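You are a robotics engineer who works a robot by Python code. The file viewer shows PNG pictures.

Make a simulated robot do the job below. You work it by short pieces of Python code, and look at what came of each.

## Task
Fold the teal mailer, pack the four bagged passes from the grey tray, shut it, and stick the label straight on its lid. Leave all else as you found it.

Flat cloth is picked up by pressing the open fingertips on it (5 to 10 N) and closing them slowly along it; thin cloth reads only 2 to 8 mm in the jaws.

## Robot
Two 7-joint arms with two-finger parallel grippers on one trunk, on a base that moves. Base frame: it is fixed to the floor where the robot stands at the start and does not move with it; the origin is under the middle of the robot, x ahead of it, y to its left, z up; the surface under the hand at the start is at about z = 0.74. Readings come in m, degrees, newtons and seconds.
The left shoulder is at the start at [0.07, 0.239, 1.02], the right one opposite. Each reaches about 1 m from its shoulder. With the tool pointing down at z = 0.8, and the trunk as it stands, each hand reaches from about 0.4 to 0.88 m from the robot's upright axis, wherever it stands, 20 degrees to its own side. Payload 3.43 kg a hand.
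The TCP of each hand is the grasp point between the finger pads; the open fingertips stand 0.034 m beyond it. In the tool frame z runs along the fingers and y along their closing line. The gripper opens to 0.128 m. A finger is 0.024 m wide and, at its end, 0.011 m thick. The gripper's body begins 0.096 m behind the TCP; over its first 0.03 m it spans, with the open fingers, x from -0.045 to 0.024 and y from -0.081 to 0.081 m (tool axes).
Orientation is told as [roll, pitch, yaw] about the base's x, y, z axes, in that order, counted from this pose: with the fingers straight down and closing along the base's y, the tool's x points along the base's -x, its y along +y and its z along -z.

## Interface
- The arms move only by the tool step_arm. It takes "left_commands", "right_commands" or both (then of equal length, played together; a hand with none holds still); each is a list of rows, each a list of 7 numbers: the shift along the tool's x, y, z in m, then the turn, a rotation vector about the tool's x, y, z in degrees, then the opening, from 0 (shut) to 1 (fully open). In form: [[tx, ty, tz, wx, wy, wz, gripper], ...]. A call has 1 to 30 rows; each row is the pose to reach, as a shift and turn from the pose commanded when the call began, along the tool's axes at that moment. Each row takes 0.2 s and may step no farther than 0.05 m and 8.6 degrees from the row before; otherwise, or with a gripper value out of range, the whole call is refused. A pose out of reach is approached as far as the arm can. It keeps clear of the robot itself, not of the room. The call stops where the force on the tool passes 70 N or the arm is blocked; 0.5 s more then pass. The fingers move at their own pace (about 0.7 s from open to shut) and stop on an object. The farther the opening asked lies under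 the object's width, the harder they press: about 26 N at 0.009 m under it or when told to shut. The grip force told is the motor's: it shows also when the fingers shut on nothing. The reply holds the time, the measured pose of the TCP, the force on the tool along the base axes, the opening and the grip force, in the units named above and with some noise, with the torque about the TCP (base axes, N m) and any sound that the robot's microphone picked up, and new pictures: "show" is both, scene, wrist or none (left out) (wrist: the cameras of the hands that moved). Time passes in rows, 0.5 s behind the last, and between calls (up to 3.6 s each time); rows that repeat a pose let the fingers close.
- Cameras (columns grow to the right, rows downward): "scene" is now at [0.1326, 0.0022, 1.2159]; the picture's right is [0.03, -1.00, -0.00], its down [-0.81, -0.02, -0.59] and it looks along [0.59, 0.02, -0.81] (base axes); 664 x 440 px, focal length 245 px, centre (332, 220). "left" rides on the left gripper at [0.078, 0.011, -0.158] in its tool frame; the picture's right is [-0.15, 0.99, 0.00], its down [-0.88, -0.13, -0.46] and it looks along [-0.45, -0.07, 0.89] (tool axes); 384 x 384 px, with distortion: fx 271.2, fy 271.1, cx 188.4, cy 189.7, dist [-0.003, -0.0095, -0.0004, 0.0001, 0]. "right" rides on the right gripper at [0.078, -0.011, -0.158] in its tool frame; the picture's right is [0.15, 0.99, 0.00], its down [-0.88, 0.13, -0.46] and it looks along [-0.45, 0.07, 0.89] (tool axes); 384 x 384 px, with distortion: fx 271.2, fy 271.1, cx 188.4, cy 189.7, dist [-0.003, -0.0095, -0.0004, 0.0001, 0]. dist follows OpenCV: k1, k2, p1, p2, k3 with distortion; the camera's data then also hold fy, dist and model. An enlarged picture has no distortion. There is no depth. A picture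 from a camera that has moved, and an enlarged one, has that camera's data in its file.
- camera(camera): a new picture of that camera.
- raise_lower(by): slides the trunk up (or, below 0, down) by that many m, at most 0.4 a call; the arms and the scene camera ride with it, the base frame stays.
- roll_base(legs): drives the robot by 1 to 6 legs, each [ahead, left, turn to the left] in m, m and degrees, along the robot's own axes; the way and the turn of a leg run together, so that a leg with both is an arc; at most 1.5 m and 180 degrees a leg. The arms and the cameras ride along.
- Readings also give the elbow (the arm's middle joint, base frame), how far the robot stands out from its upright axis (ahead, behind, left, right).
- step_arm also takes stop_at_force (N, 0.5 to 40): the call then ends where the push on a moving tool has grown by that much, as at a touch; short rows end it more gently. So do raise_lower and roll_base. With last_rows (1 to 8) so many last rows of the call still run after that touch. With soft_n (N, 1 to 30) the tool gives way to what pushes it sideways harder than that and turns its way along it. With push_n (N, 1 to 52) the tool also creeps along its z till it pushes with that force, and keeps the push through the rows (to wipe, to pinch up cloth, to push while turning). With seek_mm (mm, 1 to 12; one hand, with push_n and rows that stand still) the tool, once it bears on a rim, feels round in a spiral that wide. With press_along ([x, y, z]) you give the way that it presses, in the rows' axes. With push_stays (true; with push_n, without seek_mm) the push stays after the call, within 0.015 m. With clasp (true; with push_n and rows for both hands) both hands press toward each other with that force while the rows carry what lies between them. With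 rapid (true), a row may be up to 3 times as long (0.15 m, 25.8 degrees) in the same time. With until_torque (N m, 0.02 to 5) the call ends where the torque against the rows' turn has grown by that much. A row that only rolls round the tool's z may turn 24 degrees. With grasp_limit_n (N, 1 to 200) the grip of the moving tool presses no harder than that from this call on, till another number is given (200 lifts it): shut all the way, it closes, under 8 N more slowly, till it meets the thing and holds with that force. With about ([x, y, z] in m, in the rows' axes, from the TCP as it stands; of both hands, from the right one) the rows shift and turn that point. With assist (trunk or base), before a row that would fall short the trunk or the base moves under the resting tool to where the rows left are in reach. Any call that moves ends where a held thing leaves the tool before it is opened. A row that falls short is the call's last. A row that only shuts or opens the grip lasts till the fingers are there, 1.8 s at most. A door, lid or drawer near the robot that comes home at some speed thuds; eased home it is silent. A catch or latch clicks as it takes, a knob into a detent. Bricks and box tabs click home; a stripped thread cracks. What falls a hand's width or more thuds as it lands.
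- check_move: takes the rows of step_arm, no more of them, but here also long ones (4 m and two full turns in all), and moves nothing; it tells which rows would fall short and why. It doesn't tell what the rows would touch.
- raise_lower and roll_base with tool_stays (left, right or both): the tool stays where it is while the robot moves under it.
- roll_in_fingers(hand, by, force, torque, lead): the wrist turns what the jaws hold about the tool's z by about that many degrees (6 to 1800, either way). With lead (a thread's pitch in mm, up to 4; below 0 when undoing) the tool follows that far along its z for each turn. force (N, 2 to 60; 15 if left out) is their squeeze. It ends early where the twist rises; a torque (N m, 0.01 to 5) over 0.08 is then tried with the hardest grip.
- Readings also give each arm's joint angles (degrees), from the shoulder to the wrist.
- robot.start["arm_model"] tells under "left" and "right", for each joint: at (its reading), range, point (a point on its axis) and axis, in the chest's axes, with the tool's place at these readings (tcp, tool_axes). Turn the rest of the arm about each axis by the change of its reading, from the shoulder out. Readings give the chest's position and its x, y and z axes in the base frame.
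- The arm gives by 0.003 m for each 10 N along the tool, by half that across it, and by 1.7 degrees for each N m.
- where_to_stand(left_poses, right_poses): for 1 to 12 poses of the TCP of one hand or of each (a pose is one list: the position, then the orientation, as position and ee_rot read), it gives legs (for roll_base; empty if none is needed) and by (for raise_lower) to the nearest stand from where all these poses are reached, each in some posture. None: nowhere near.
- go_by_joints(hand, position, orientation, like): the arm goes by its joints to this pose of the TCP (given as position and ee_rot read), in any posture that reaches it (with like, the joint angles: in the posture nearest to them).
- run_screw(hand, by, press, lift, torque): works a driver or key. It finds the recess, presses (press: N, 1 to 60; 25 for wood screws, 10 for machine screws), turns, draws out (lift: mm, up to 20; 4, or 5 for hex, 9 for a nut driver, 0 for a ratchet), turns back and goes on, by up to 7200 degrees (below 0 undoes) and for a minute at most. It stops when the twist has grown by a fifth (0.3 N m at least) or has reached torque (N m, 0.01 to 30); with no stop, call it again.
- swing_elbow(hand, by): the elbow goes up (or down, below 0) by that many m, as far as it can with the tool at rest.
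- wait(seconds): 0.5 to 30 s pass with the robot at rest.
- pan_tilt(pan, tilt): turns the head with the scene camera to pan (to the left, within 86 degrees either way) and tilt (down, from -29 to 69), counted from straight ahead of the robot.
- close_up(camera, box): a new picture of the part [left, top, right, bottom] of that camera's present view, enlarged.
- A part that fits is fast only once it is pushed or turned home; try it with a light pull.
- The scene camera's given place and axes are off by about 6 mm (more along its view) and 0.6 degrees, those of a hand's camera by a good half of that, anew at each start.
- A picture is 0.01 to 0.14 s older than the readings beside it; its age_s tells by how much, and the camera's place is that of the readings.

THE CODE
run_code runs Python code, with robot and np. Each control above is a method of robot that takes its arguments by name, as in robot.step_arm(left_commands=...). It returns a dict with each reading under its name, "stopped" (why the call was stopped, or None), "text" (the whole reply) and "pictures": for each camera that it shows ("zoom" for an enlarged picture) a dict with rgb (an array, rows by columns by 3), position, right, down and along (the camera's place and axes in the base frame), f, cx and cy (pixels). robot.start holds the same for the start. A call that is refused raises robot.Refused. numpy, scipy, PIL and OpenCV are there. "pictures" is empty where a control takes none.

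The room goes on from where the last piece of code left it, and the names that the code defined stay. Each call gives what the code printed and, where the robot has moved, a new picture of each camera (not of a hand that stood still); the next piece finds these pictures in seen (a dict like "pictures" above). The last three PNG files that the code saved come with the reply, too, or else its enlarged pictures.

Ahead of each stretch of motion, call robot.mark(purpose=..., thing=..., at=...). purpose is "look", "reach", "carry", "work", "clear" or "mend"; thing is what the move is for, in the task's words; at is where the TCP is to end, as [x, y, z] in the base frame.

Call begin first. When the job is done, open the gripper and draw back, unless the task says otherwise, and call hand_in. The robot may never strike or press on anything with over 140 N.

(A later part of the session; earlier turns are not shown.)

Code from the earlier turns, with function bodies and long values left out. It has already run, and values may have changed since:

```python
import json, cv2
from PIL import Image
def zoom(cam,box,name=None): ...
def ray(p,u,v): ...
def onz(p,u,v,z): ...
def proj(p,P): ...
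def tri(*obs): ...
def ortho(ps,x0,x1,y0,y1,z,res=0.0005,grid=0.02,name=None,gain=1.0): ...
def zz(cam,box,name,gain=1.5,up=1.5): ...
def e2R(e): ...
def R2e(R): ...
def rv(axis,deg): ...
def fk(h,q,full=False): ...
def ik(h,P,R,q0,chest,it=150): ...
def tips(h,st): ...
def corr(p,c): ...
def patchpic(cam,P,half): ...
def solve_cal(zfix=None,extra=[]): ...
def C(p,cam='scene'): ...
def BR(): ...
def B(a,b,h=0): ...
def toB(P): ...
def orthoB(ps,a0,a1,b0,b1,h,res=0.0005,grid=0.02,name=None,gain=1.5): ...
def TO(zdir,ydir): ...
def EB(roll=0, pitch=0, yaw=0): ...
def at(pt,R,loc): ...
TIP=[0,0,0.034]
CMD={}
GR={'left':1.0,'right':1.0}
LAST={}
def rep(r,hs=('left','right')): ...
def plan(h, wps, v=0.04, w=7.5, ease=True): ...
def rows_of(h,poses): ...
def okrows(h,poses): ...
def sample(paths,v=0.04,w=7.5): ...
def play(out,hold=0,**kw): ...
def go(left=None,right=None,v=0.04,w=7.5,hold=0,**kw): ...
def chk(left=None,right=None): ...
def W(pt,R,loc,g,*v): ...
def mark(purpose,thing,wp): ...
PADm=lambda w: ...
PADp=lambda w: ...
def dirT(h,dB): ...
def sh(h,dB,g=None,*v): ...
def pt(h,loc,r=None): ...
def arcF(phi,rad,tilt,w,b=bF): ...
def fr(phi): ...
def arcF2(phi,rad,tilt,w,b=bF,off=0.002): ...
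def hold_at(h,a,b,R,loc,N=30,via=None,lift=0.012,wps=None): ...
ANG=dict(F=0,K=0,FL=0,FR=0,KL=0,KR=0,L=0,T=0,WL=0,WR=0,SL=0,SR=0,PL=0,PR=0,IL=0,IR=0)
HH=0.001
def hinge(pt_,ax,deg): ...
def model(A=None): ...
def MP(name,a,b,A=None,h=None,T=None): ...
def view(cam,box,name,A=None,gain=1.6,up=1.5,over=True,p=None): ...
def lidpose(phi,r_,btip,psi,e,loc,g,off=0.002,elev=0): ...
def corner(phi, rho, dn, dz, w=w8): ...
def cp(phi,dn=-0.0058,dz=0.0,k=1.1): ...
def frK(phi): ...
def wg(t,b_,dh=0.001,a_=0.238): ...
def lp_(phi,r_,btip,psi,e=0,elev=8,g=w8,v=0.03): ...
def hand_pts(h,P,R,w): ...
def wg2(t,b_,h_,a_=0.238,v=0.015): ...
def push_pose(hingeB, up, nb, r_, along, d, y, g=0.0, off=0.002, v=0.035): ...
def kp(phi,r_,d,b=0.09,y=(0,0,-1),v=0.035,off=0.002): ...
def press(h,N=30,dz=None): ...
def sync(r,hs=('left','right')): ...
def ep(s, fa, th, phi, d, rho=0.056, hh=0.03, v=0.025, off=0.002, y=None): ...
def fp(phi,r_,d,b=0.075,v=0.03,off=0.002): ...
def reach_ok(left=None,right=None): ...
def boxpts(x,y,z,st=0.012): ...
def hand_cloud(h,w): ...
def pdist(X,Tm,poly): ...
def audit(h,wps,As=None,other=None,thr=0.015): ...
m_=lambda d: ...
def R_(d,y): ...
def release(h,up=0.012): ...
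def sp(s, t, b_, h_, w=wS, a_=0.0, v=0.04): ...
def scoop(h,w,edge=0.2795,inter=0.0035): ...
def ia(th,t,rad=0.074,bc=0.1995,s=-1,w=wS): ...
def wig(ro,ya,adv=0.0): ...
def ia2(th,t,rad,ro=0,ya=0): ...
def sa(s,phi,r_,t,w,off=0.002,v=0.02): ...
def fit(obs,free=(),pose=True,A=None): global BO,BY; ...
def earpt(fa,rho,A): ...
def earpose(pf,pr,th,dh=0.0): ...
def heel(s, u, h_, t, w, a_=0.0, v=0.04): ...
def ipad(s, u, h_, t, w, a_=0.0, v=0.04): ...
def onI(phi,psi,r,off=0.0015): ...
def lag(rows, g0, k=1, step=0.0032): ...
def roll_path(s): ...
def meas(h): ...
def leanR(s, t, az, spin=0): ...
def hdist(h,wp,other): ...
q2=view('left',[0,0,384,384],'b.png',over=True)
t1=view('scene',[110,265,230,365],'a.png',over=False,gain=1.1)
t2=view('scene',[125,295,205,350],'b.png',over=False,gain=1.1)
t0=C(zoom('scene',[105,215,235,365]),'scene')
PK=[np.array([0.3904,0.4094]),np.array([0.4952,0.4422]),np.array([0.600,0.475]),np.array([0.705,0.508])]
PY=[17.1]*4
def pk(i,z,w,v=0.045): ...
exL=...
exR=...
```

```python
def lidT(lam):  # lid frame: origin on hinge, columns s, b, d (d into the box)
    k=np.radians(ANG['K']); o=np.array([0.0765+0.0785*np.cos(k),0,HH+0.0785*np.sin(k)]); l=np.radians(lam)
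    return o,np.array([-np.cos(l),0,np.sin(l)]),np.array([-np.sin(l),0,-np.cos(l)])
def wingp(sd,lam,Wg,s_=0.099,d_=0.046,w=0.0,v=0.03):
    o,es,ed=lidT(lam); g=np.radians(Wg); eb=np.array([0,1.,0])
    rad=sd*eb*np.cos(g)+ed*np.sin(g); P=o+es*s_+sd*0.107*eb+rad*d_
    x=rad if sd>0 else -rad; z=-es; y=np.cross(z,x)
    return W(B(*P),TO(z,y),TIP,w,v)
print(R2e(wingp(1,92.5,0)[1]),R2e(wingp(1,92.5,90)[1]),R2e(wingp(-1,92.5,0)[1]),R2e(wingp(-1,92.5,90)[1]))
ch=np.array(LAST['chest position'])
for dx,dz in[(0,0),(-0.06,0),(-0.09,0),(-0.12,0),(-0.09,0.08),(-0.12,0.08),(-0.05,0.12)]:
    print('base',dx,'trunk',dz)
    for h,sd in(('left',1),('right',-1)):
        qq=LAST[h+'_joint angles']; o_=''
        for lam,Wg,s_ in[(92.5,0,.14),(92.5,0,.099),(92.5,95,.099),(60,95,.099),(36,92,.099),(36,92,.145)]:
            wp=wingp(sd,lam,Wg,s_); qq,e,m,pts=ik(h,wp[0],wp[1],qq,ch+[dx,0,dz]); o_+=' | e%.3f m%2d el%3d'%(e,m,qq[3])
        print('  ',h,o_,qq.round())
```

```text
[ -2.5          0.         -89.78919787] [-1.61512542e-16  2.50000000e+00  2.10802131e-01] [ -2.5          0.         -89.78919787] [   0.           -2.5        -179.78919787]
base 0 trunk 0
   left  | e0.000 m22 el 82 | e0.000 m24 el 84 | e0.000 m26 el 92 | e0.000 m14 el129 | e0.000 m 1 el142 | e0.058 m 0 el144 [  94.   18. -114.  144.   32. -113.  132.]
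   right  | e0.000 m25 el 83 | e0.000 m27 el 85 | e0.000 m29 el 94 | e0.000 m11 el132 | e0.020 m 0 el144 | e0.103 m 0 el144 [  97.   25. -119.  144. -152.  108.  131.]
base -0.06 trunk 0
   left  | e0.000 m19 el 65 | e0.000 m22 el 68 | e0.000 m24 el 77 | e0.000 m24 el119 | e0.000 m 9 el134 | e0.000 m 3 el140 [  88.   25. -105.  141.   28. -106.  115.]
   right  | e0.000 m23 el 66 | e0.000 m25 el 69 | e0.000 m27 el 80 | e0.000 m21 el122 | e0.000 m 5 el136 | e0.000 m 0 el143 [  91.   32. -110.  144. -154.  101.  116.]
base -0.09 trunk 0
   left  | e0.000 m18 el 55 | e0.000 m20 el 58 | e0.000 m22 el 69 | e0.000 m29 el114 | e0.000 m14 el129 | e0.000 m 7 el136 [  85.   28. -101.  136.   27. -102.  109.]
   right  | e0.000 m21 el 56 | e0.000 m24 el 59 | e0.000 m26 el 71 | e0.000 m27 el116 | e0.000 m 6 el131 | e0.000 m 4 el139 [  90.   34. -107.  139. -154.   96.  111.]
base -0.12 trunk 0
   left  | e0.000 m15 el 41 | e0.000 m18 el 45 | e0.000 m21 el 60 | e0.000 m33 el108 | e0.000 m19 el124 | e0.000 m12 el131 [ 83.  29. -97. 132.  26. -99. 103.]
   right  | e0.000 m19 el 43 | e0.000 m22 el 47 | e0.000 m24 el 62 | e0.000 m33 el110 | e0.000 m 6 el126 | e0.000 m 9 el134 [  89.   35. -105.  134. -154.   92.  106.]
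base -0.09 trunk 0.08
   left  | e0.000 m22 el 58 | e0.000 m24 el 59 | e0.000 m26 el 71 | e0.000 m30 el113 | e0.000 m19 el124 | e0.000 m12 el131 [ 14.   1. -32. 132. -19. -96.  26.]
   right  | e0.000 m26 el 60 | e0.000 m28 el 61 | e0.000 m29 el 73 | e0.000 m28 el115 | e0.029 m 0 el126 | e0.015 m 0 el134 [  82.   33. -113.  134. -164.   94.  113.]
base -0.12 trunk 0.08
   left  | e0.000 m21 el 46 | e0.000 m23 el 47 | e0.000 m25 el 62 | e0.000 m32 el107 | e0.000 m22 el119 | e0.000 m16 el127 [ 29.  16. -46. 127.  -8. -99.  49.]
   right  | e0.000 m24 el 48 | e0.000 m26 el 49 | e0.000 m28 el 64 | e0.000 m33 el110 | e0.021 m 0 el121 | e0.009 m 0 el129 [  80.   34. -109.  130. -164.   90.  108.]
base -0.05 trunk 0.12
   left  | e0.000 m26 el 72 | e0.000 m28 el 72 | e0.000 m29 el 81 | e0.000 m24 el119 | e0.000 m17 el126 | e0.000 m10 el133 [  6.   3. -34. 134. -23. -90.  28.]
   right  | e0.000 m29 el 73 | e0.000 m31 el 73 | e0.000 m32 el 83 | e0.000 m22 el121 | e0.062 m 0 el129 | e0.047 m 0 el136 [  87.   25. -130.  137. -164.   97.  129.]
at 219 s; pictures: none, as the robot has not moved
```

```python
u1L=[(CMD['left'][0]+[0,0,0.011],CMD['left'][1],g) for g in(0,0.026/0.128)]; u1R=[(CMD['right'][0]+[0,0,0.0065],CMD['right'][1],g) for g in(0,0.026/0.128)]
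save=(dict(CMD),dict(GR))
CMD['left'],CMD['right']=u1L[-1][:2],u1R[-1][:2]; GR['left']=GR['right']=0.026/0.128
exL=[W(B(-0.004,0.115,0.10),CMD['left'][1],TIP,0.026),W([0.44,0.25,0.865],e2R([0,0,-35]),TIP,0.06,0.045),pk(0,0.80,0.097)]
exR=[W(B(-0.004,-0.116,0.10),CMD['right'][1],TIP,0.026),W(B(-0.005,-0.16,0.185),EB(yaw=-25),TIP,0.026,0.045),W(B(0.08,-0.172,0.24),EB(yaw=-62),TIP,0.026,0.045),W(B(0.196,-0.157,0.24),EB(yaw=-90),TIP,0.026,0.045)]
o=sample({'left':exL,'right':exR}); CMD.update(save[0]); GR.update(save[1])
o['left']=lag(u1L+o['left'],0,k=0); o['right']=u1R+o['right']
audit('right',[(P,R,g*0.128) for P,R,g in o['right'][4::2]],thr=0.02)
if reach_ok(left=exL) and reach_ok(right=exR):
    mark('reach','blue bagged pass',exL[-1]); r=play(o)
    q=view('scene',[260,230,420,330],'a.png',over=True); ql=view('left',[0,0,384,384],'b.png',over=False,up=1.8)
```

```text
[  98   33 -100  108  -85   83 -107] e0.000 elbz 1.16 tip [-0.004 -0.117  0.107] bodyh 0.237  BODY-T:18
[ 104   36 -100  108  -80   85  -98] e0.000 elbz 1.19 tip [-0.005 -0.141  0.155] bodyh 0.285 
[ 108   38 -101  107  -76   87  -86] e0.000 elbz 1.21 tip [-0.005 -0.161  0.189] bodyh 0.319 
[ 111   37 -101  103  -74   88  -77] e0.000 elbz 1.23 tip [ 0.014 -0.167  0.215] bodyh 0.345 
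[ 112   35 -102   94  -72   89  -71] e0.000 elbz 1.24 tip [ 0.049 -0.171  0.234] bodyh 0.364 
[ 111   31 -103   85  -72   90  -64] e0.000 elbz 1.24 tip [ 0.089 -0.172  0.24 ] bodyh 0.370 
[ 109   26 -103   72  -72   91  -59] e0.000 elbz 1.23 tip [ 0.137 -0.167  0.24 ] bodyh 0.370 
[ 106   17 -103   52  -73   94  -57] e0.000 elbz 1.22 tip [ 0.196 -0.157  0.24 ] bodyh 0.370 
every row is in reach
every row is in reach
rows 19
left tipB [-0.0968  0.4306  0.0598] rot [0.1, -0.1, -72.9] F_B [ 0.5  0.4 -0.6] M [-0.02, -0.01, -0.01] w 0.0973 gf 0.0 err [ 0.4  0.6 -0.4] q [74, 73, -77, 122, 85, -91, -24]
right tipB [ 0.1972 -0.154   0.2357] rot [-0.6, -0.5, -89.6] F_B [-0.  -0.6  0. ] M [0.03, 0.0, -0.03] w 0.0254 gf 0.0 err [ 1.5  3.3 -4.3] q [100, 18, -86, 54, -86, 102, -54]
  > left joints allow a turn about the tool's z of: [140.0, -190.0]
  > right joints allow a turn about the tool's z of: [230.0, -110.0]
at 223 s; pictures: scene, right, left, a.png, b.png
```

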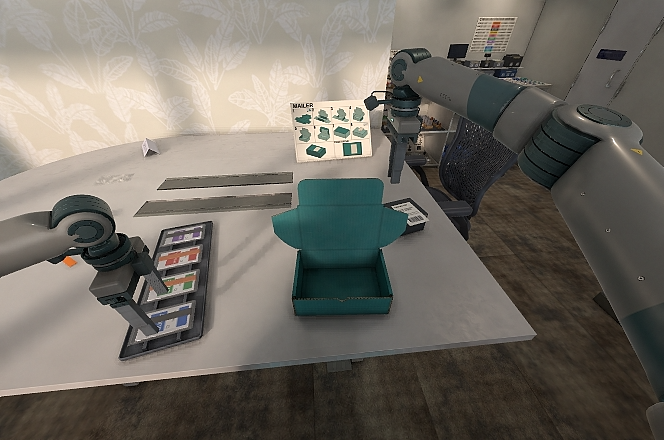

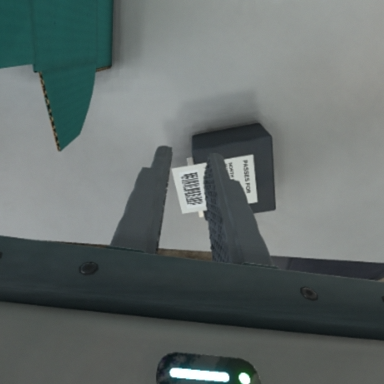

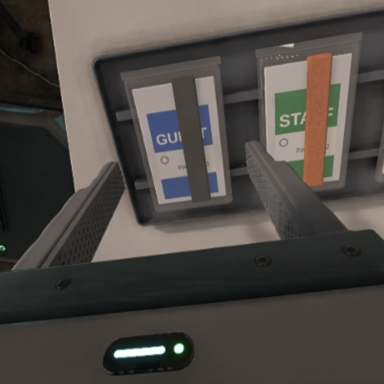

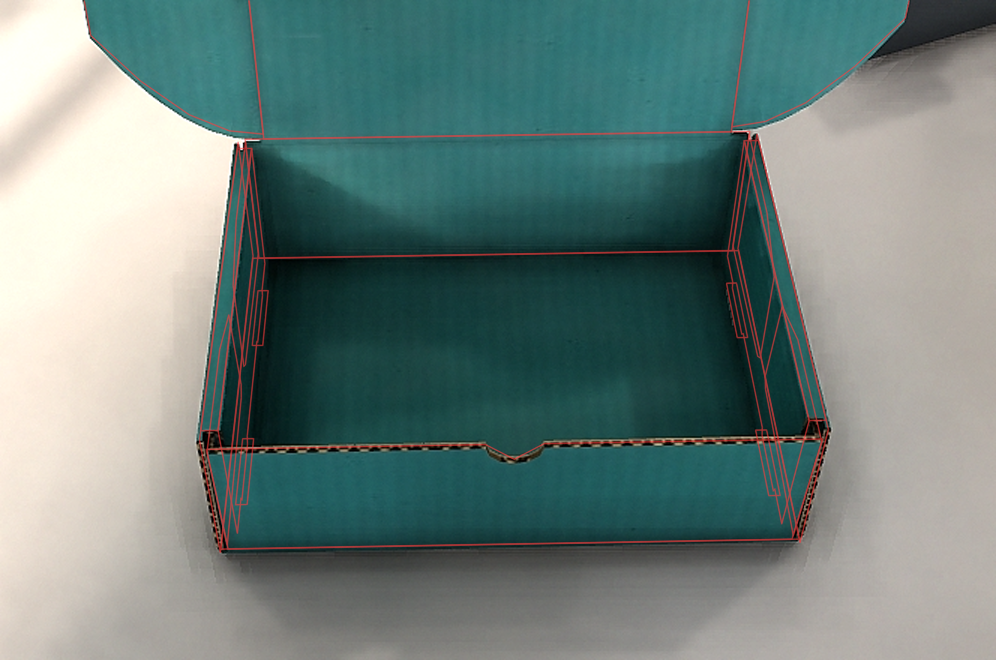

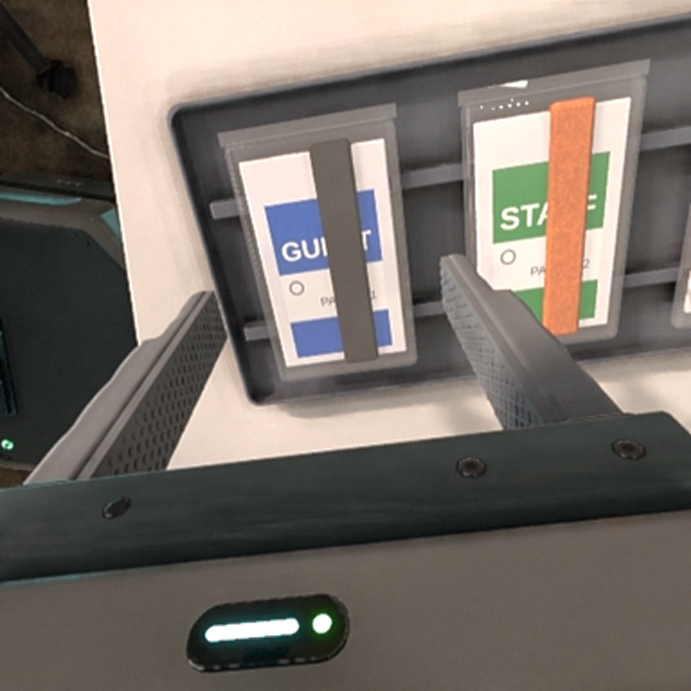

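```python
l1=view('left',[100,50,260,210],'a.png',over=False,up=2.2)
t3=C(zoom('scene',[145,215,220,275]),'scene')
_=ortho([t3],0.53,0.79,0.38,0.62,0.7596,res=0.0004,name='b.png',gain=1.1)
_=ortho([l1],0.31,0.47,0.32,0.50,0.7596,res=0.00025,name='c.png',gain=1.0)
```

```text
at 223 s; pictures: a.png, b.png, c.png
```

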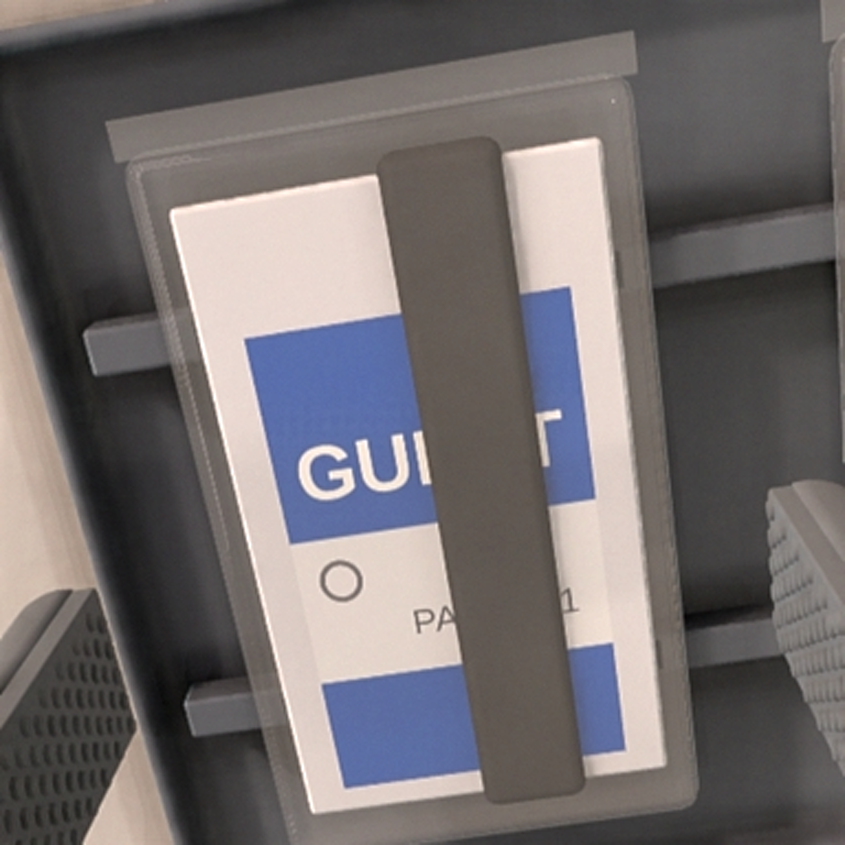

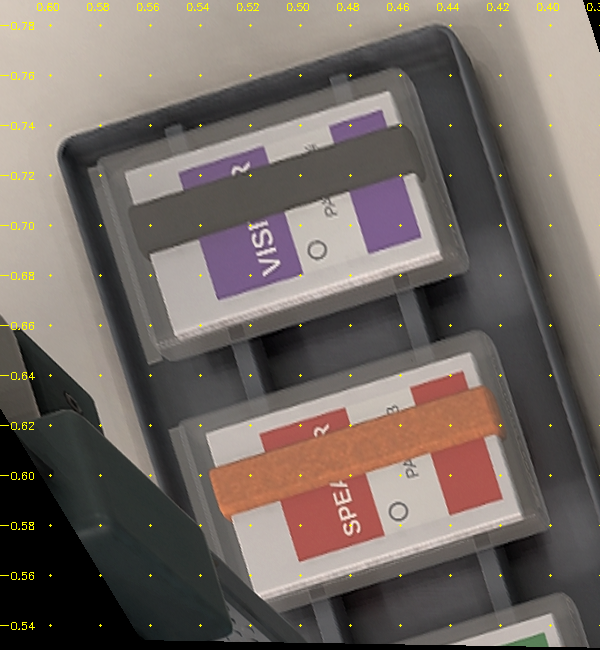

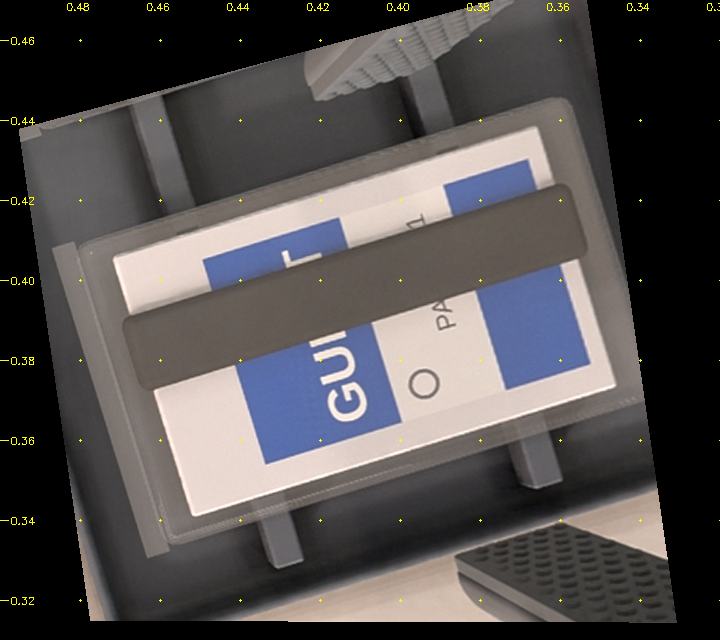

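```python
for n,a,b in[('railL',(259,632),(97,350)),('railR',(664,517),(196,708)),('blue print nl',(275,474),(245,339)),('blue print fr',(789,118),(625,750)),('seam nl',(47,605),(107,122)),('seam fl',(172,224),(634,32)),('ring',(532,372),(341,581))]:
    print(n,tri((t2,*a),(l1,*b)))
def cen(px,x1,y1,res):
    px=np.array(px,float); c=px.mean(0); d=(px[1]-px[0])+(px[2]-px[3]); return np.array([x1-c[1]*res,y1-c[0]*res]),np.degrees(np.arctan2(-d[1],d[0]))
print(cen([(125,171),(389,92),(441,256),(177,335)],0.79,0.62,0.0004), cen([(206,433),(470,353),(521,515),(257,595)],0.79,0.62,0.0004))
```

```text
railL (array([0.32906686, 0.42659552, 0.7527262 ]), [0.0003, 0.0003])
railR (array([0.349734  , 0.36116118, 0.75196253]), [0.0007, 0.0007])
blue print nl (array([0.35467716, 0.43407633, 0.76187773]), [0.0003, 0.0003])
blue print fr (array([0.43034979, 0.36899864, 0.76173691]), [0.0006, 0.0006])
seam nl (array([0.33116887, 0.46331798, 0.76053   ]), [0.0001, 0.0001])
seam fl (array([0.40826563, 0.48684492, 0.76112115]), [0.0003, 0.0003])
ring (array([0.37445965, 0.39483938, 0.76191061]), [0.0004, 0.0004])
(array([0.7046, 0.5068]), np.float64(16.65941401481843)) (array([0.6004, 0.4746]), np.float64(16.85839876773828))
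at 223 s; pictures: none, as the robot has not moved
```

```python
PK=[np.array([0.3896,0.4086]),np.array([0.4942,0.4413]),np.array([0.599,0.4736]),np.array([0.7032,0.5058])]; PY=[17.1,17.1,16.9,16.8]
NM=['blue','green','red','purple']; RB=EB(yaw=-90)
def grab(i,pre=[]):
    wp=pre+[pk(i,0.7535,0.097,0.02)]
    o=sample({'left':wp}); P,R,g=o['left'][-1]; o['left']+=[(P,R,g),(P,R,0.074/0.128),(P,R,0.074/0.128)]
    mark('reach',NM[i]+' bagged pass',wp[-1]); return play(o)
r=grab(0)
ql=view('left',[0,0,384,384],'b.png',over=False,up=1.8)
```

```text
rows 6
left tipB [-0.0984  0.4304  0.0123] rot [-0.2, 0.1, -73.0] F_B [-0.5 -0.2  0.5] M [0.0, 0.02, 0.0] w 0.0793 gf 15.6 err [-0.1  1.1 -1.4] q [71, 72, -81, 121, 80, -85, -24]
  > left joints allow a turn about the tool's z of: [140.0, -190.0]
at 226 s; pictures: scene, left, b.png
```

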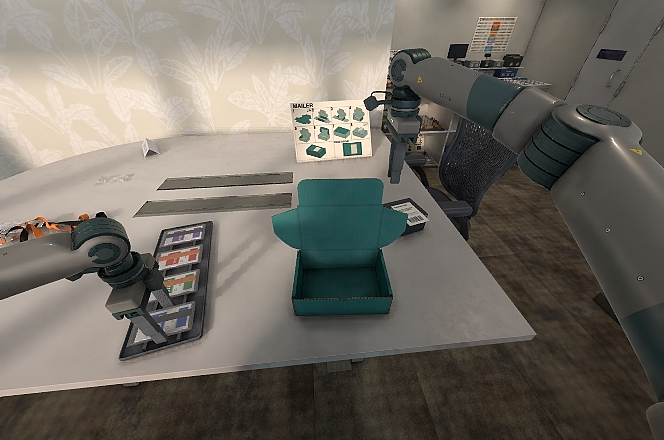

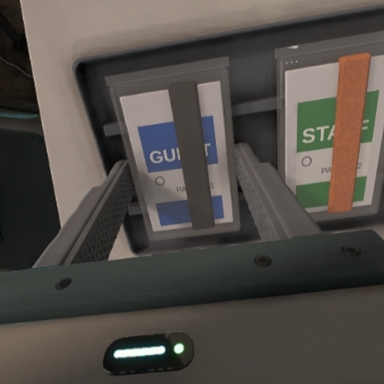

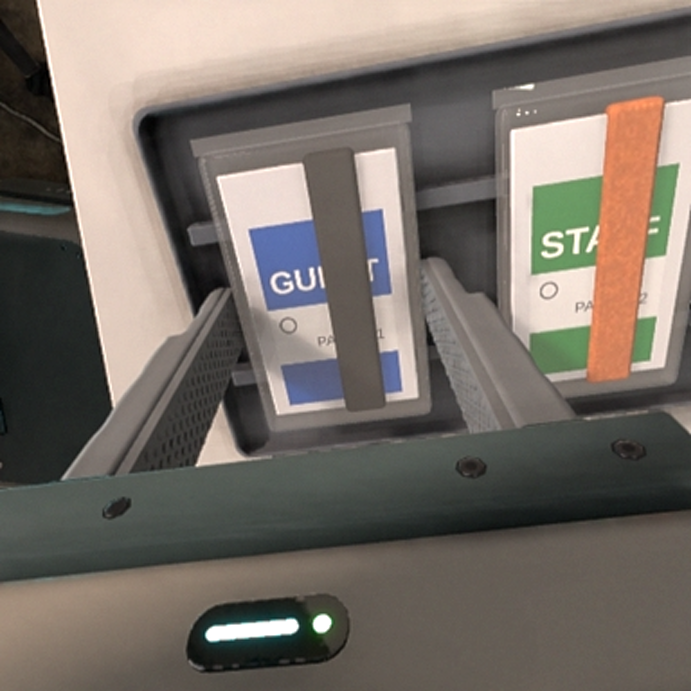

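```python
def carry_path(i,hh):
    x,y=PK[i]; mid=W(B(-0.012 if i==0 else -0.002,0.255,0.104),EB(yaw=-87),TIP,None,0.045)
    up=W([x+0.15*(mid[0][0]-x)*0.3,y-0.008,0.795],e2R([0,0,-90+PY[i]]),TIP,None,0.025)
    wps=[up]
    if i>=2: wps.append(W(B(0.03,0.36,0.09),EB(yaw=-82),TIP,None,0.045))
    return wps+[mid,W(B(-0.002,0.05,0.104),RB,TIP,None,0.045),W(B(0,0.003,0.072+0.2*hh),RB,TIP,None,0.03),W(B(0,0,hh+0.012),RB,TIP,None,0.025),W(B(0,0,hh),RB,TIP,None,0.008)]
def packclear(rows):
    T,G=model(); pc=boxpts((-.066,.072),(-.041,.041),(0.018,0.035),0.006); m={}
    for P,R,g in rows:
        X=toB(P+pc@R.T)
        for n in('SL','PL','IL','IR','F','K','L','WL'): m[n]=min(m.get(n,1),pdist(X,T[n],G[n]))
        f,b=hand_cloud('left',0.097); Y=toB(P+np.vstack([f,b])@R.T)
        for n in('F','K','L','T','WL','PL'): m['h'+n]=min(m.get('h'+n,1),pdist(Y,T[n],G[n]))
    print({k:int(v*1000) for k,v in m.items()}); return min(m.values())
cp=carry_path(0,0.0040); o=sample({'left':cp}); 
if packclear(o['left'])>0.008 and reach_ok(left=cp):
    mark('carry','blue bagged pass',cp[-1]); r=play(o,hold=1)
    q=view('scene',[280,230,400,330],'a.png',over=False,gain=1.8)
```

```text
{'SL': 23, 'PL': 20, 'IL': 20, 'IR': 45, 'F': 35, 'K': 35, 'L': 38, 'WL': 40, 'hF': 14, 'hK': 13, 'hL': 14, 'hT': 21, 'hWL': 20, 'hPL': 24}
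every row is in reach
rows 20
left tipB [-0.0003 -0.      0.0041] rot [-0.2, 0.1, -90.0] F_B [ 1.  -0.1 -0.4] M [0.01, -0.02, 0.03] w 0.0793 gf 15.7 err [-0.2 -0.1  0.1] q [77, 14, -86, 96, 78, -92, -8]
  > left joints allow a turn about the tool's z of: [160.0, -190.0]
at 231 s; pictures: scene, left, a.png
```

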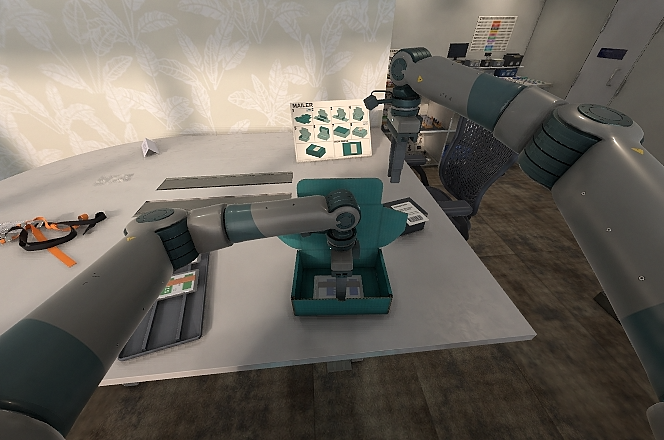

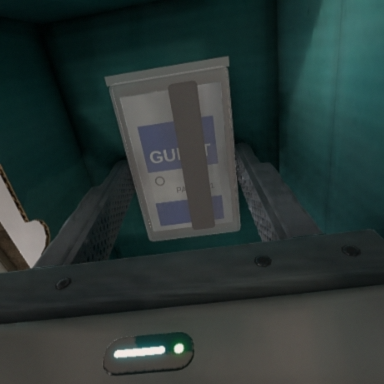

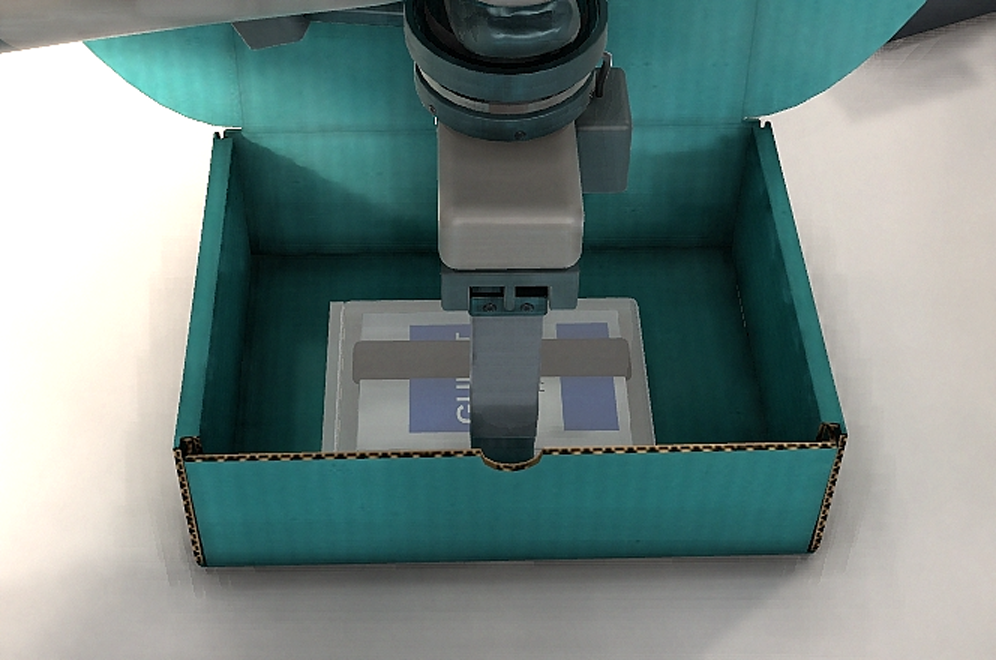

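```python
def leave_and_grab(i,dz=0.0):
    P,R=CMD['left']; P=P-np.array([0,0,dz]); h0=toB(P+R@TIP)[2]
    first=[(P,R,GR['left']),(P,R,0.092/0.128)] if dz else [(P,R,0.092/0.128)]
    save=(CMD['left'],GR['left']); CMD['left']=(P,R); GR['left']=0.092/0.128
    wps=[W(B(0,0.002,max(h0+0.025,0.06)),RB,TIP,0.092,0.035),W(B(-0.002,0.07,0.100),RB,TIP,0.092,0.045),W(B(-0.002,0.255,0.10),EB(yaw=-87),TIP,0.092,0.047)]
    if i>=2: wps.append(W(B(0.03,0.37,0.085),EB(yaw=-81),TIP,0.092,0.047))
    wps+=[pk(i,0.790,0.097,0.04),pk(i,0.7540,0.097,0.02)]
    o=sample({'left':wps}); CMD['left'],GR['left']=save
    P,R,g=o['left'][-1]; rows=lag(first+o['left'],GR['left'],k=0); rows=[(p,r_,0.097/0.128 if k>len(first)+6 else g_) for k,(p,r_,g_) in enumerate(rows)]
    rows+=[(P,R,g),(P,R,0.074/0.128),(P,R,0.074/0.128)]
    T,G=model(); m={}
    for p,r_,g_ in rows:
        f,b=hand_cloud('left',g_*0.128); Y=toB(p+np.vstack([f,b])@r_.T)
        for n in('F','K','L','T','WL','PL'): m[n]=min(m.get(n,1),pdist(Y,T[n],G[n]))
    print({k:int(v*1000) for k,v in m.items()},len(rows))
    if min(m.values())<0.008 or not reach_ok(left=wps): return None
    k=len(first)+2
    robot.mark(purpose='reach',thing=NM[i]+' bagged pass',at=[float(x) for x in P])
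    return play({'left':rows})
r=leave_and_grab(1,0.0015)
q=view('scene',[280,230,400,330],'a.png',over=False,gain=1.8)
```

```text
{'F': 16, 'K': 15, 'L': 17, 'T': 21, 'WL': 18, 'PL': 20} 21
every row is in reach
rows 21
left tipB [0.0067 0.4641 0.0138] rot [-0.3, 0.1, -72.9] F_B [-0.1  0.5  1.7] M [0.05, -0.06, 0.04] w 0.0793 gf 15.2 err [ 0.3  2.5 -0.4] q [73, 64, -79, 100, 82, -87, -37]
  > left joints allow a turn about the tool's z of: [130.0, -210.0]
at 236 s; pictures: scene, left, a.png
```

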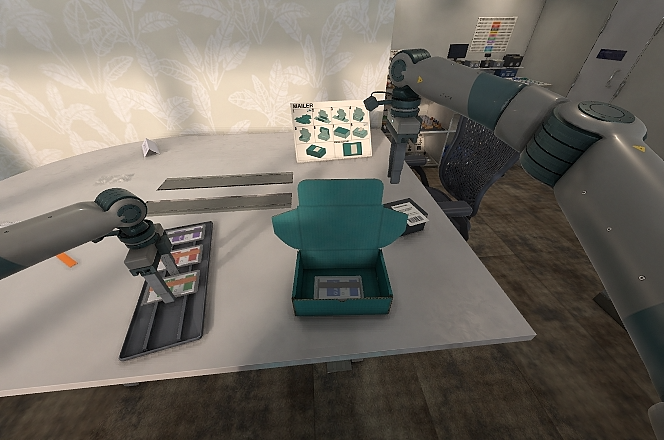

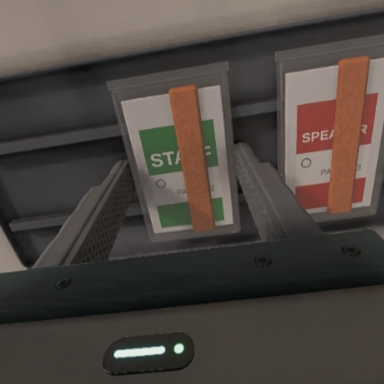

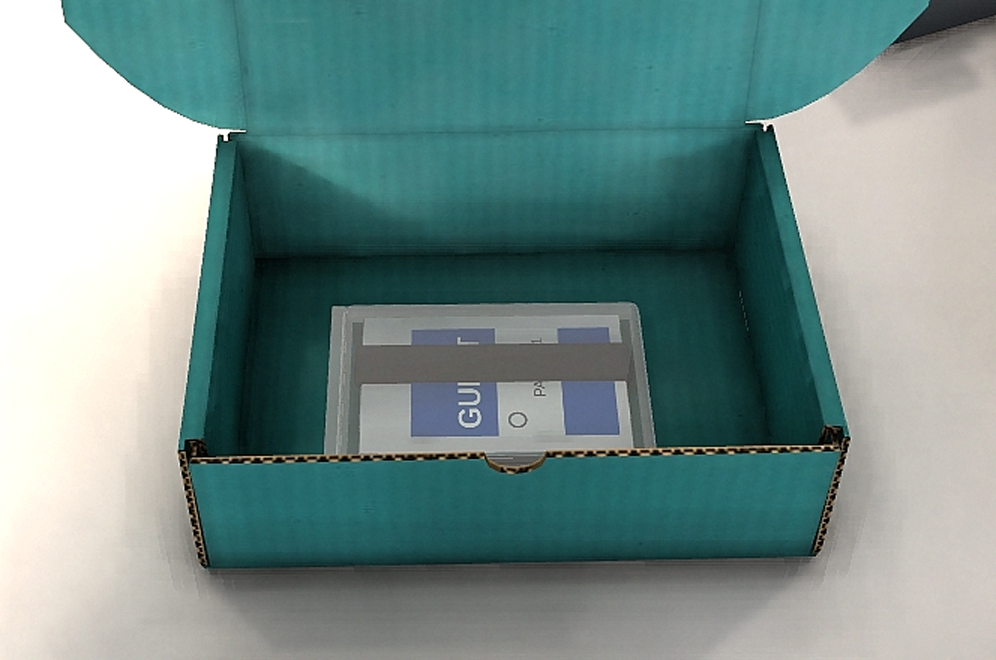

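```python
cp=carry_path(1,0.024); o=sample({'left':cp})
if packclear(o['left'])>0.008 and reach_ok(left=cp):
    mark('carry','green bagged pass',cp[-1]); r=play(o)
    if not r['stopped']:
        wp=W(B(0,0,0.011),RB,TIP,None,0.002); mark('carry','green bagged pass',wp); r=go(left=[wp],stop_at_force=2.5)
    q=view('scene',[280,230,400,330],'a.png',over=False,gain=1.8)
```

```text
{'SL': 23, 'PL': 21, 'IL': 21, 'IR': 45, 'F': 36, 'K': 36, 'L': 38, 'WL': 37, 'hF': 15, 'hK': 13, 'hL': 14, 'hT': 21, 'hWL': 16, 'hPL': 24}
every row is in reach
rows 18
left tipB [-0.0003 -0.0014  0.0235] rot [-0.4, -0.1, -89.5] F_B [0.4 0.2 0.3] M [-0.01, -0.03, 0.04] w 0.0793 gf 15.5 err [-0.1 -1.3 -0.5] q [79, 14, -85, 96, 79, -93, -8]
  > left joints allow a turn about the tool's z of: [160.0, -190.0]
rows 7
STOPPED: stopped in row 7 (left hand): the force on the tool changed by as much as was asked; the commanded pose now lies on the row's line, as far along as the tool got
left tipB [0.0002 0.0006 0.0139] rot [-0.3, 0.0, -89.4] F_B [ 0.7 -0.6  0.8] M [0.08, -0.03, 0.0] w 0.0793 gf 15.4 err [0.4 0.6 2.9] q [78, 14, -86, 96, 78, -92, -8]
  > left joints allow a turn about the tool's z of: [160.0, -190.0]
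  > stopped in row 7 (left hand): the force on the tool changed by as much as was asked; the commanded pose now lies on the row's line, as far along as the tool got
at 243 s; pictures: scene, left, a.png
```

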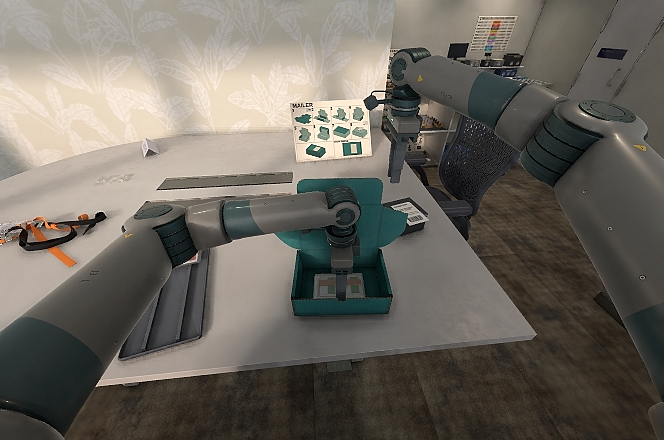

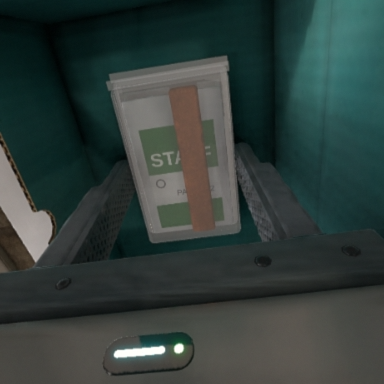

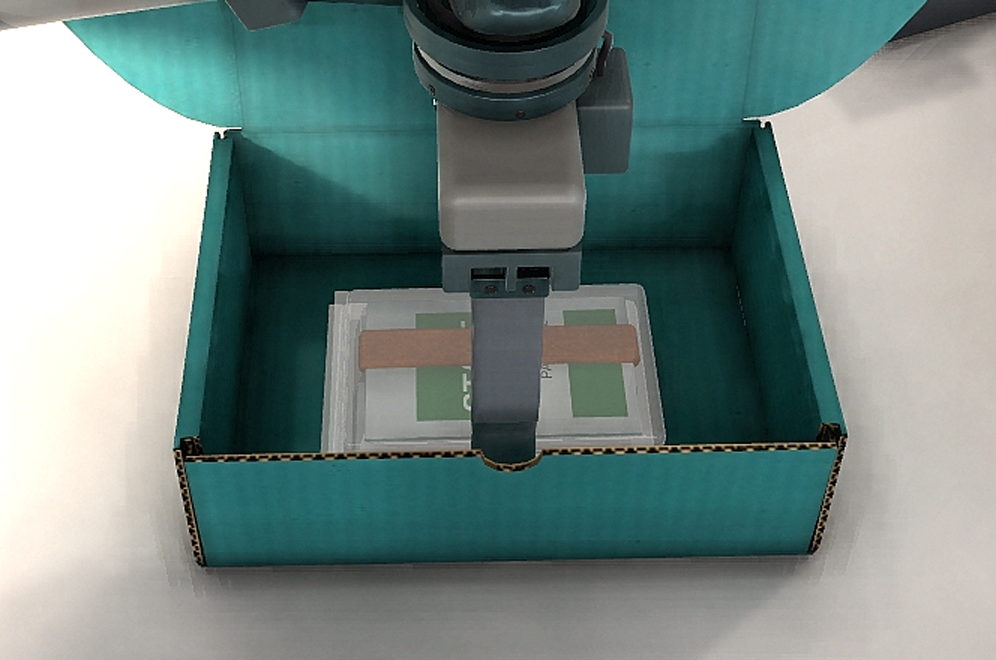

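```python
r=leave_and_grab(2)
q=view('scene',[280,230,400,330],'a.png',over=False,gain=1.8)
```

```text
{'F': 17, 'K': 15, 'L': 16, 'T': 21, 'WL': 18, 'PL': 20} 21
every row is in reach
rows 21
left tipB [0.113  0.4923 0.014 ] rot [0.2, 0.0, -73.7] F_B [-0.  -0.1  1. ] M [0.1, -0.05, 0.02] w 0.0793 gf 15.4 err [ 1.4 -1.2 -0.2] q [76, 52, -79, 74, 82, -87, -53]
  > left joints allow a turn about the tool's z of: [110.0, -220.0]
at 249 s; pictures: scene, left, a.png
```

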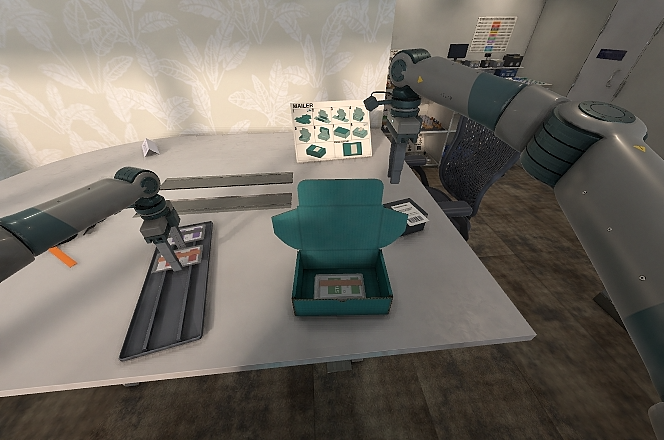

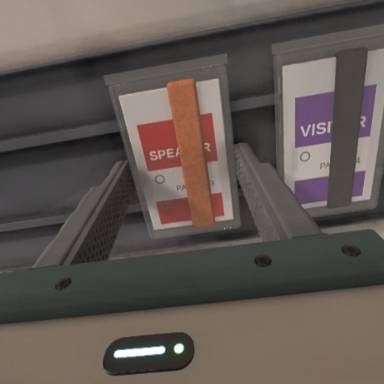

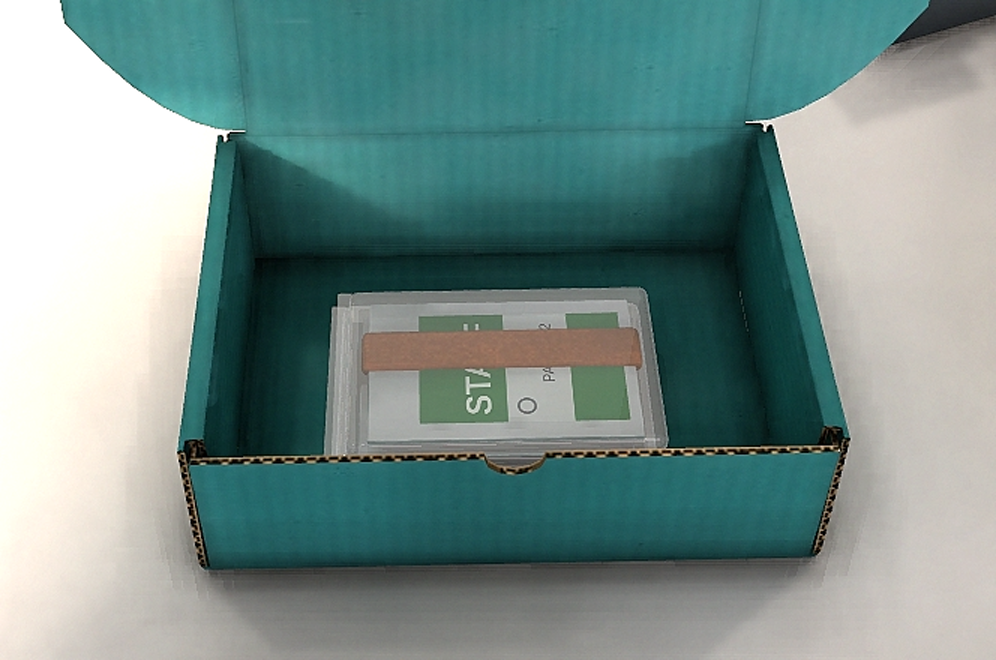

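```python
print(robot.check_move(left_commands=rows_of('left',[(*pk(3,z,0.1)[:2],0.7) for z in(0.79,0.754)]))['text'])
cp=carry_path(2,0.0255); o=sample({'left':cp})
if packclear(o['left'])>0.008 and reach_ok(left=cp):
    mark('carry','red bagged pass',cp[-1]); r=play(o,hold=1)
    q=view('scene',[280,230,400,330],'a.png',over=False,gain=1.8)
for z in(0.79,0.754):
    for dx in (0,0.02,0.04): print(z,dx,ik('left',*pk(3,z,0.1)[:2],[76,52,-79,74,82,-87,-53],np.array(LAST['chest position'])+[dx,0,0])[:2])
```

```text
every row is in reach
{'SL': 23, 'PL': 21, 'IL': 21, 'IR': 45, 'F': 37, 'K': 36, 'L': 38, 'WL': 37, 'hF': 15, 'hK': 14, 'hL': 14, 'hT': 21, 'hWL': 16, 'hPL': 24}
every row is in reach
rows 21
left tipB [-0.0015 -0.      0.0261] rot [0.2, -0.1, -90.2] F_B [ 0.1  0.2 -0.1] M [-0.01, -0.01, 0.02] w 0.0793 gf 15.3 err [-1.6  0.   0.6] q [79, 14, -86, 97, 79, -93, -8]
  > left joints allow a turn about the tool's z of: [160.0, -190.0]
0.79 0 (array([ 83.14516721,  30.33693367, -75.63927516,  22.91742285,
        77.65718063, -89.01921057, -81.2292818 ]), np.float64(6.180111787080249e-16))
0.79 0.02 (array([ 83.31805424,  37.89294807, -82.38289987,  38.55209481,
        83.98677347, -88.32384656, -72.79036619]), np.float64(6.871779114847437e-16))
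0.79 0.04 (array([ 83.60231513,  42.76644543, -84.93309731,  48.31282743,
        86.0483339 , -87.67847107, -67.77334924]), np.float64(3.0127839737947727e-16))
0.754 0 (array([ 80.17159897,  27.79193442, -70.44878177,  17.63248611,
        73.14507804, -86.43434424, -84.28335711]), np.float64(1.4541068394348655e-12))
0.754 0.02 (array([ 79.63751183,  36.79687476, -79.46007787,  36.50048852,
        81.63074233, -86.15183101, -73.95963971]), np.float64(3.408144167974406e-16))
0.754 0.04 (array([ 79.65843887,  41.90840518, -82.34349749,  46.754892  ,
        83.93622329, -85.52683042, -68.61827379]), np.float64(5.17146779604725e-16))
at 254 s; pictures: scene, left, a.png
```

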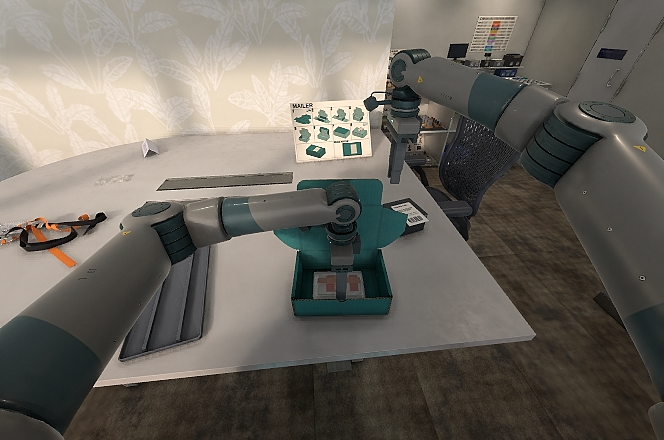

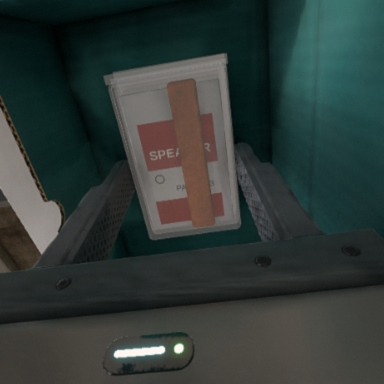

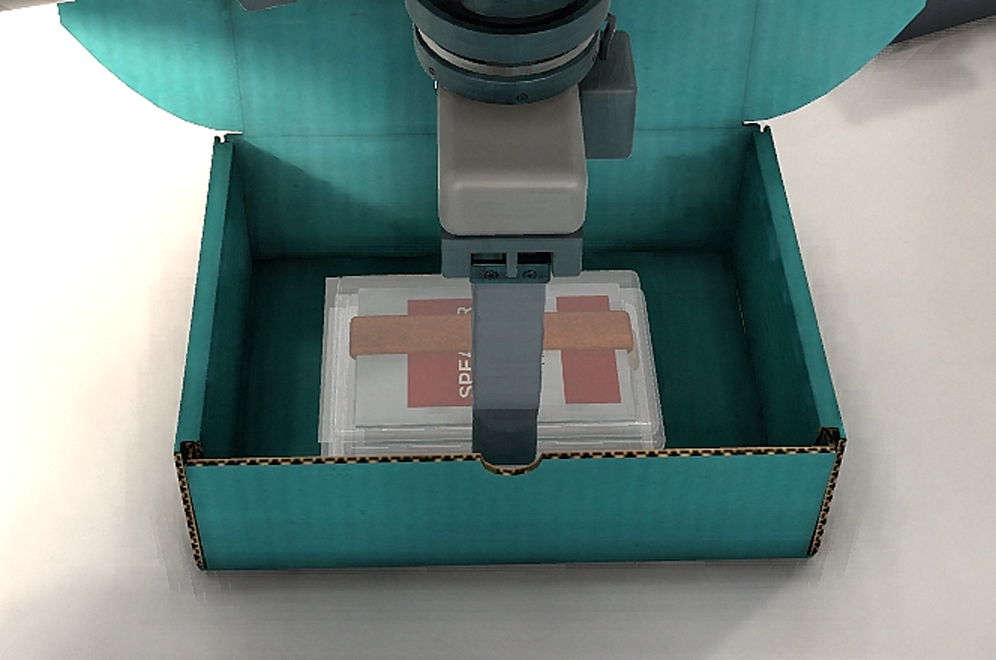

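```python
P,R=CMD['left']; P=P-np.array([0,0,0.001]); first=[(P,R,GR['left']),(P,R,0.094/0.128)]
save=(CMD['left'],GR['left']); CMD['left']=(P,R); GR['left']=0.094/0.128
wps=[W(B(0,0.002,0.06),RB,TIP,0.094,0.035),W(B(-0.002,0.07,0.100),RB,TIP,0.094,0.045),W(B(-0.002,0.255,0.10),EB(yaw=-87),TIP,0.094,0.047),W(B(0.06,0.40,0.085),EB(yaw=-80),TIP,0.094,0.047),W([PK[3][0]-0.035,PK[3][1]-0.015,0.805],e2R([0,0,-74]),TIP,0.094,0.04),pk(3,0.782,0.094,0.018),pk(3,0.7545,0.094,0.014)]
o=sample({'left':wps}); CMD['left'],GR['left']=save; rows=first+o['left']
T,G=model(); m={}
for p,r_,g_ in rows:
    f,b=hand_cloud('left',g_*0.128); Y=toB(p+np.vstack([f,b])@r_.T)
    for n in('F','K','L','T','WL','PL'): m[n]=min(m.get(n,1),pdist(Y,T[n],G[n]))
print({k:int(v*1000) for k,v in m.items()},len(rows))
if min(m.values())>0.008 and reach_ok(left=wps):
    mark('reach','purple bagged pass',wps[-1]); r=play({'left':rows})
    ql=view('left',[0,0,384,384],'b.png',over=False,up=1.8)
```

```text
{'F': 17, 'K': 15, 'L': 16, 'T': 21, 'WL': 17, 'PL': 20} 22
every row is in reach
rows 22
left tipB [0.2218 0.5262 0.0135] rot [0.2, -0.3, -73.6] F_B [-0.2  0.7  0.3] M [0.01, -0.01, -0.01] w 0.0943 gf 0.0 err [ 5.8  1.  -1.2] q [82, 28, -78, 19, 80, -86, -84]
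  > left joints allow a turn about the tool's z of: [90.0, -260.0]
at 259 s; pictures: scene, left, b.png
```

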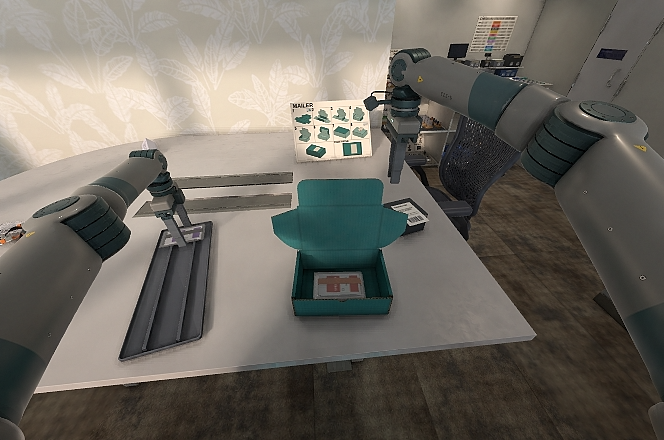

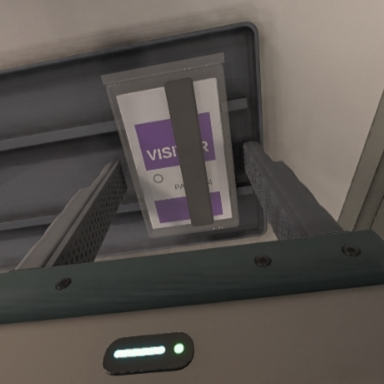

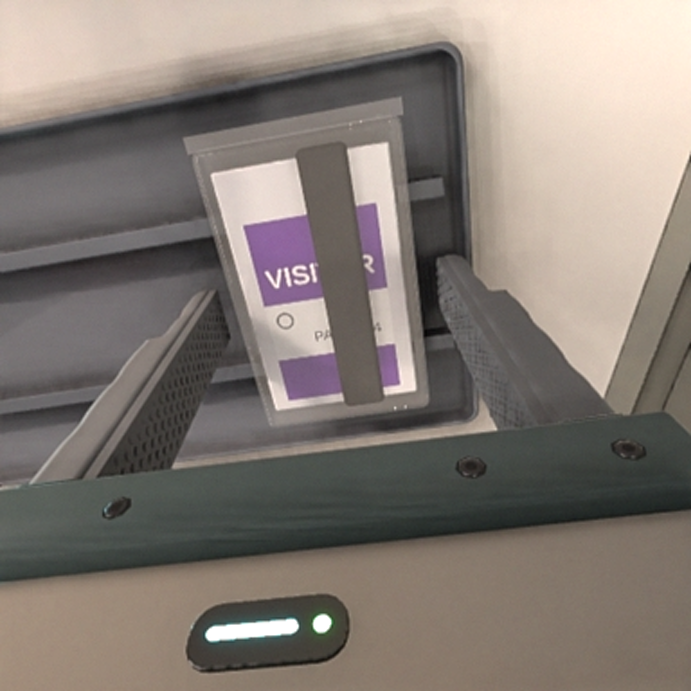

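```python
P,R=CMD['left']; first=[(P,R,0.074/0.128)]*3
GR['left']=0.074/0.128
cp=carry_path(3,0.0365); cp[0]=W([PK[3][0]-0.012,PK[3][1]-0.006,0.79],e2R([0,0,-90+PY[3]]),TIP,None,0.015); cp[1]=W(B(0.07,0.39,0.088),EB(yaw=-80),TIP,None,0.04)
o=sample({'left':cp})
if packclear(o['left'])>0.008 and reach_ok(left=cp):
    mark('carry','purple bagged pass',cp[-1]); r=play({'left':first+o['left']},hold=1)
    q=view('scene',[280,230,400,330],'a.png',over=False,gain=1.8)
```

```text
{'SL': 23, 'PL': 21, 'IL': 21, 'IR': 45, 'F': 37, 'K': 36, 'L': 39, 'WL': 38, 'hF': 16, 'hK': 14, 'hL': 14, 'hT': 21, 'hWL': 16, 'hPL': 24}
every row is in reach
rows 24
left tipB [-0.0017  0.      0.0358] rot [0.2, 0.2, -90.4] F_B [-0.2  0.2 -0.5] M [-0.01, 0.02, 0.0] w 0.0793 gf 15.2 err [-1.8 -0.1 -0.7] q [80, 14, -85, 97, 80, -94, -8]
  > left joints allow a turn about the tool's z of: [160.0, -180.0]
at 264 s; pictures: scene, left, a.png
```

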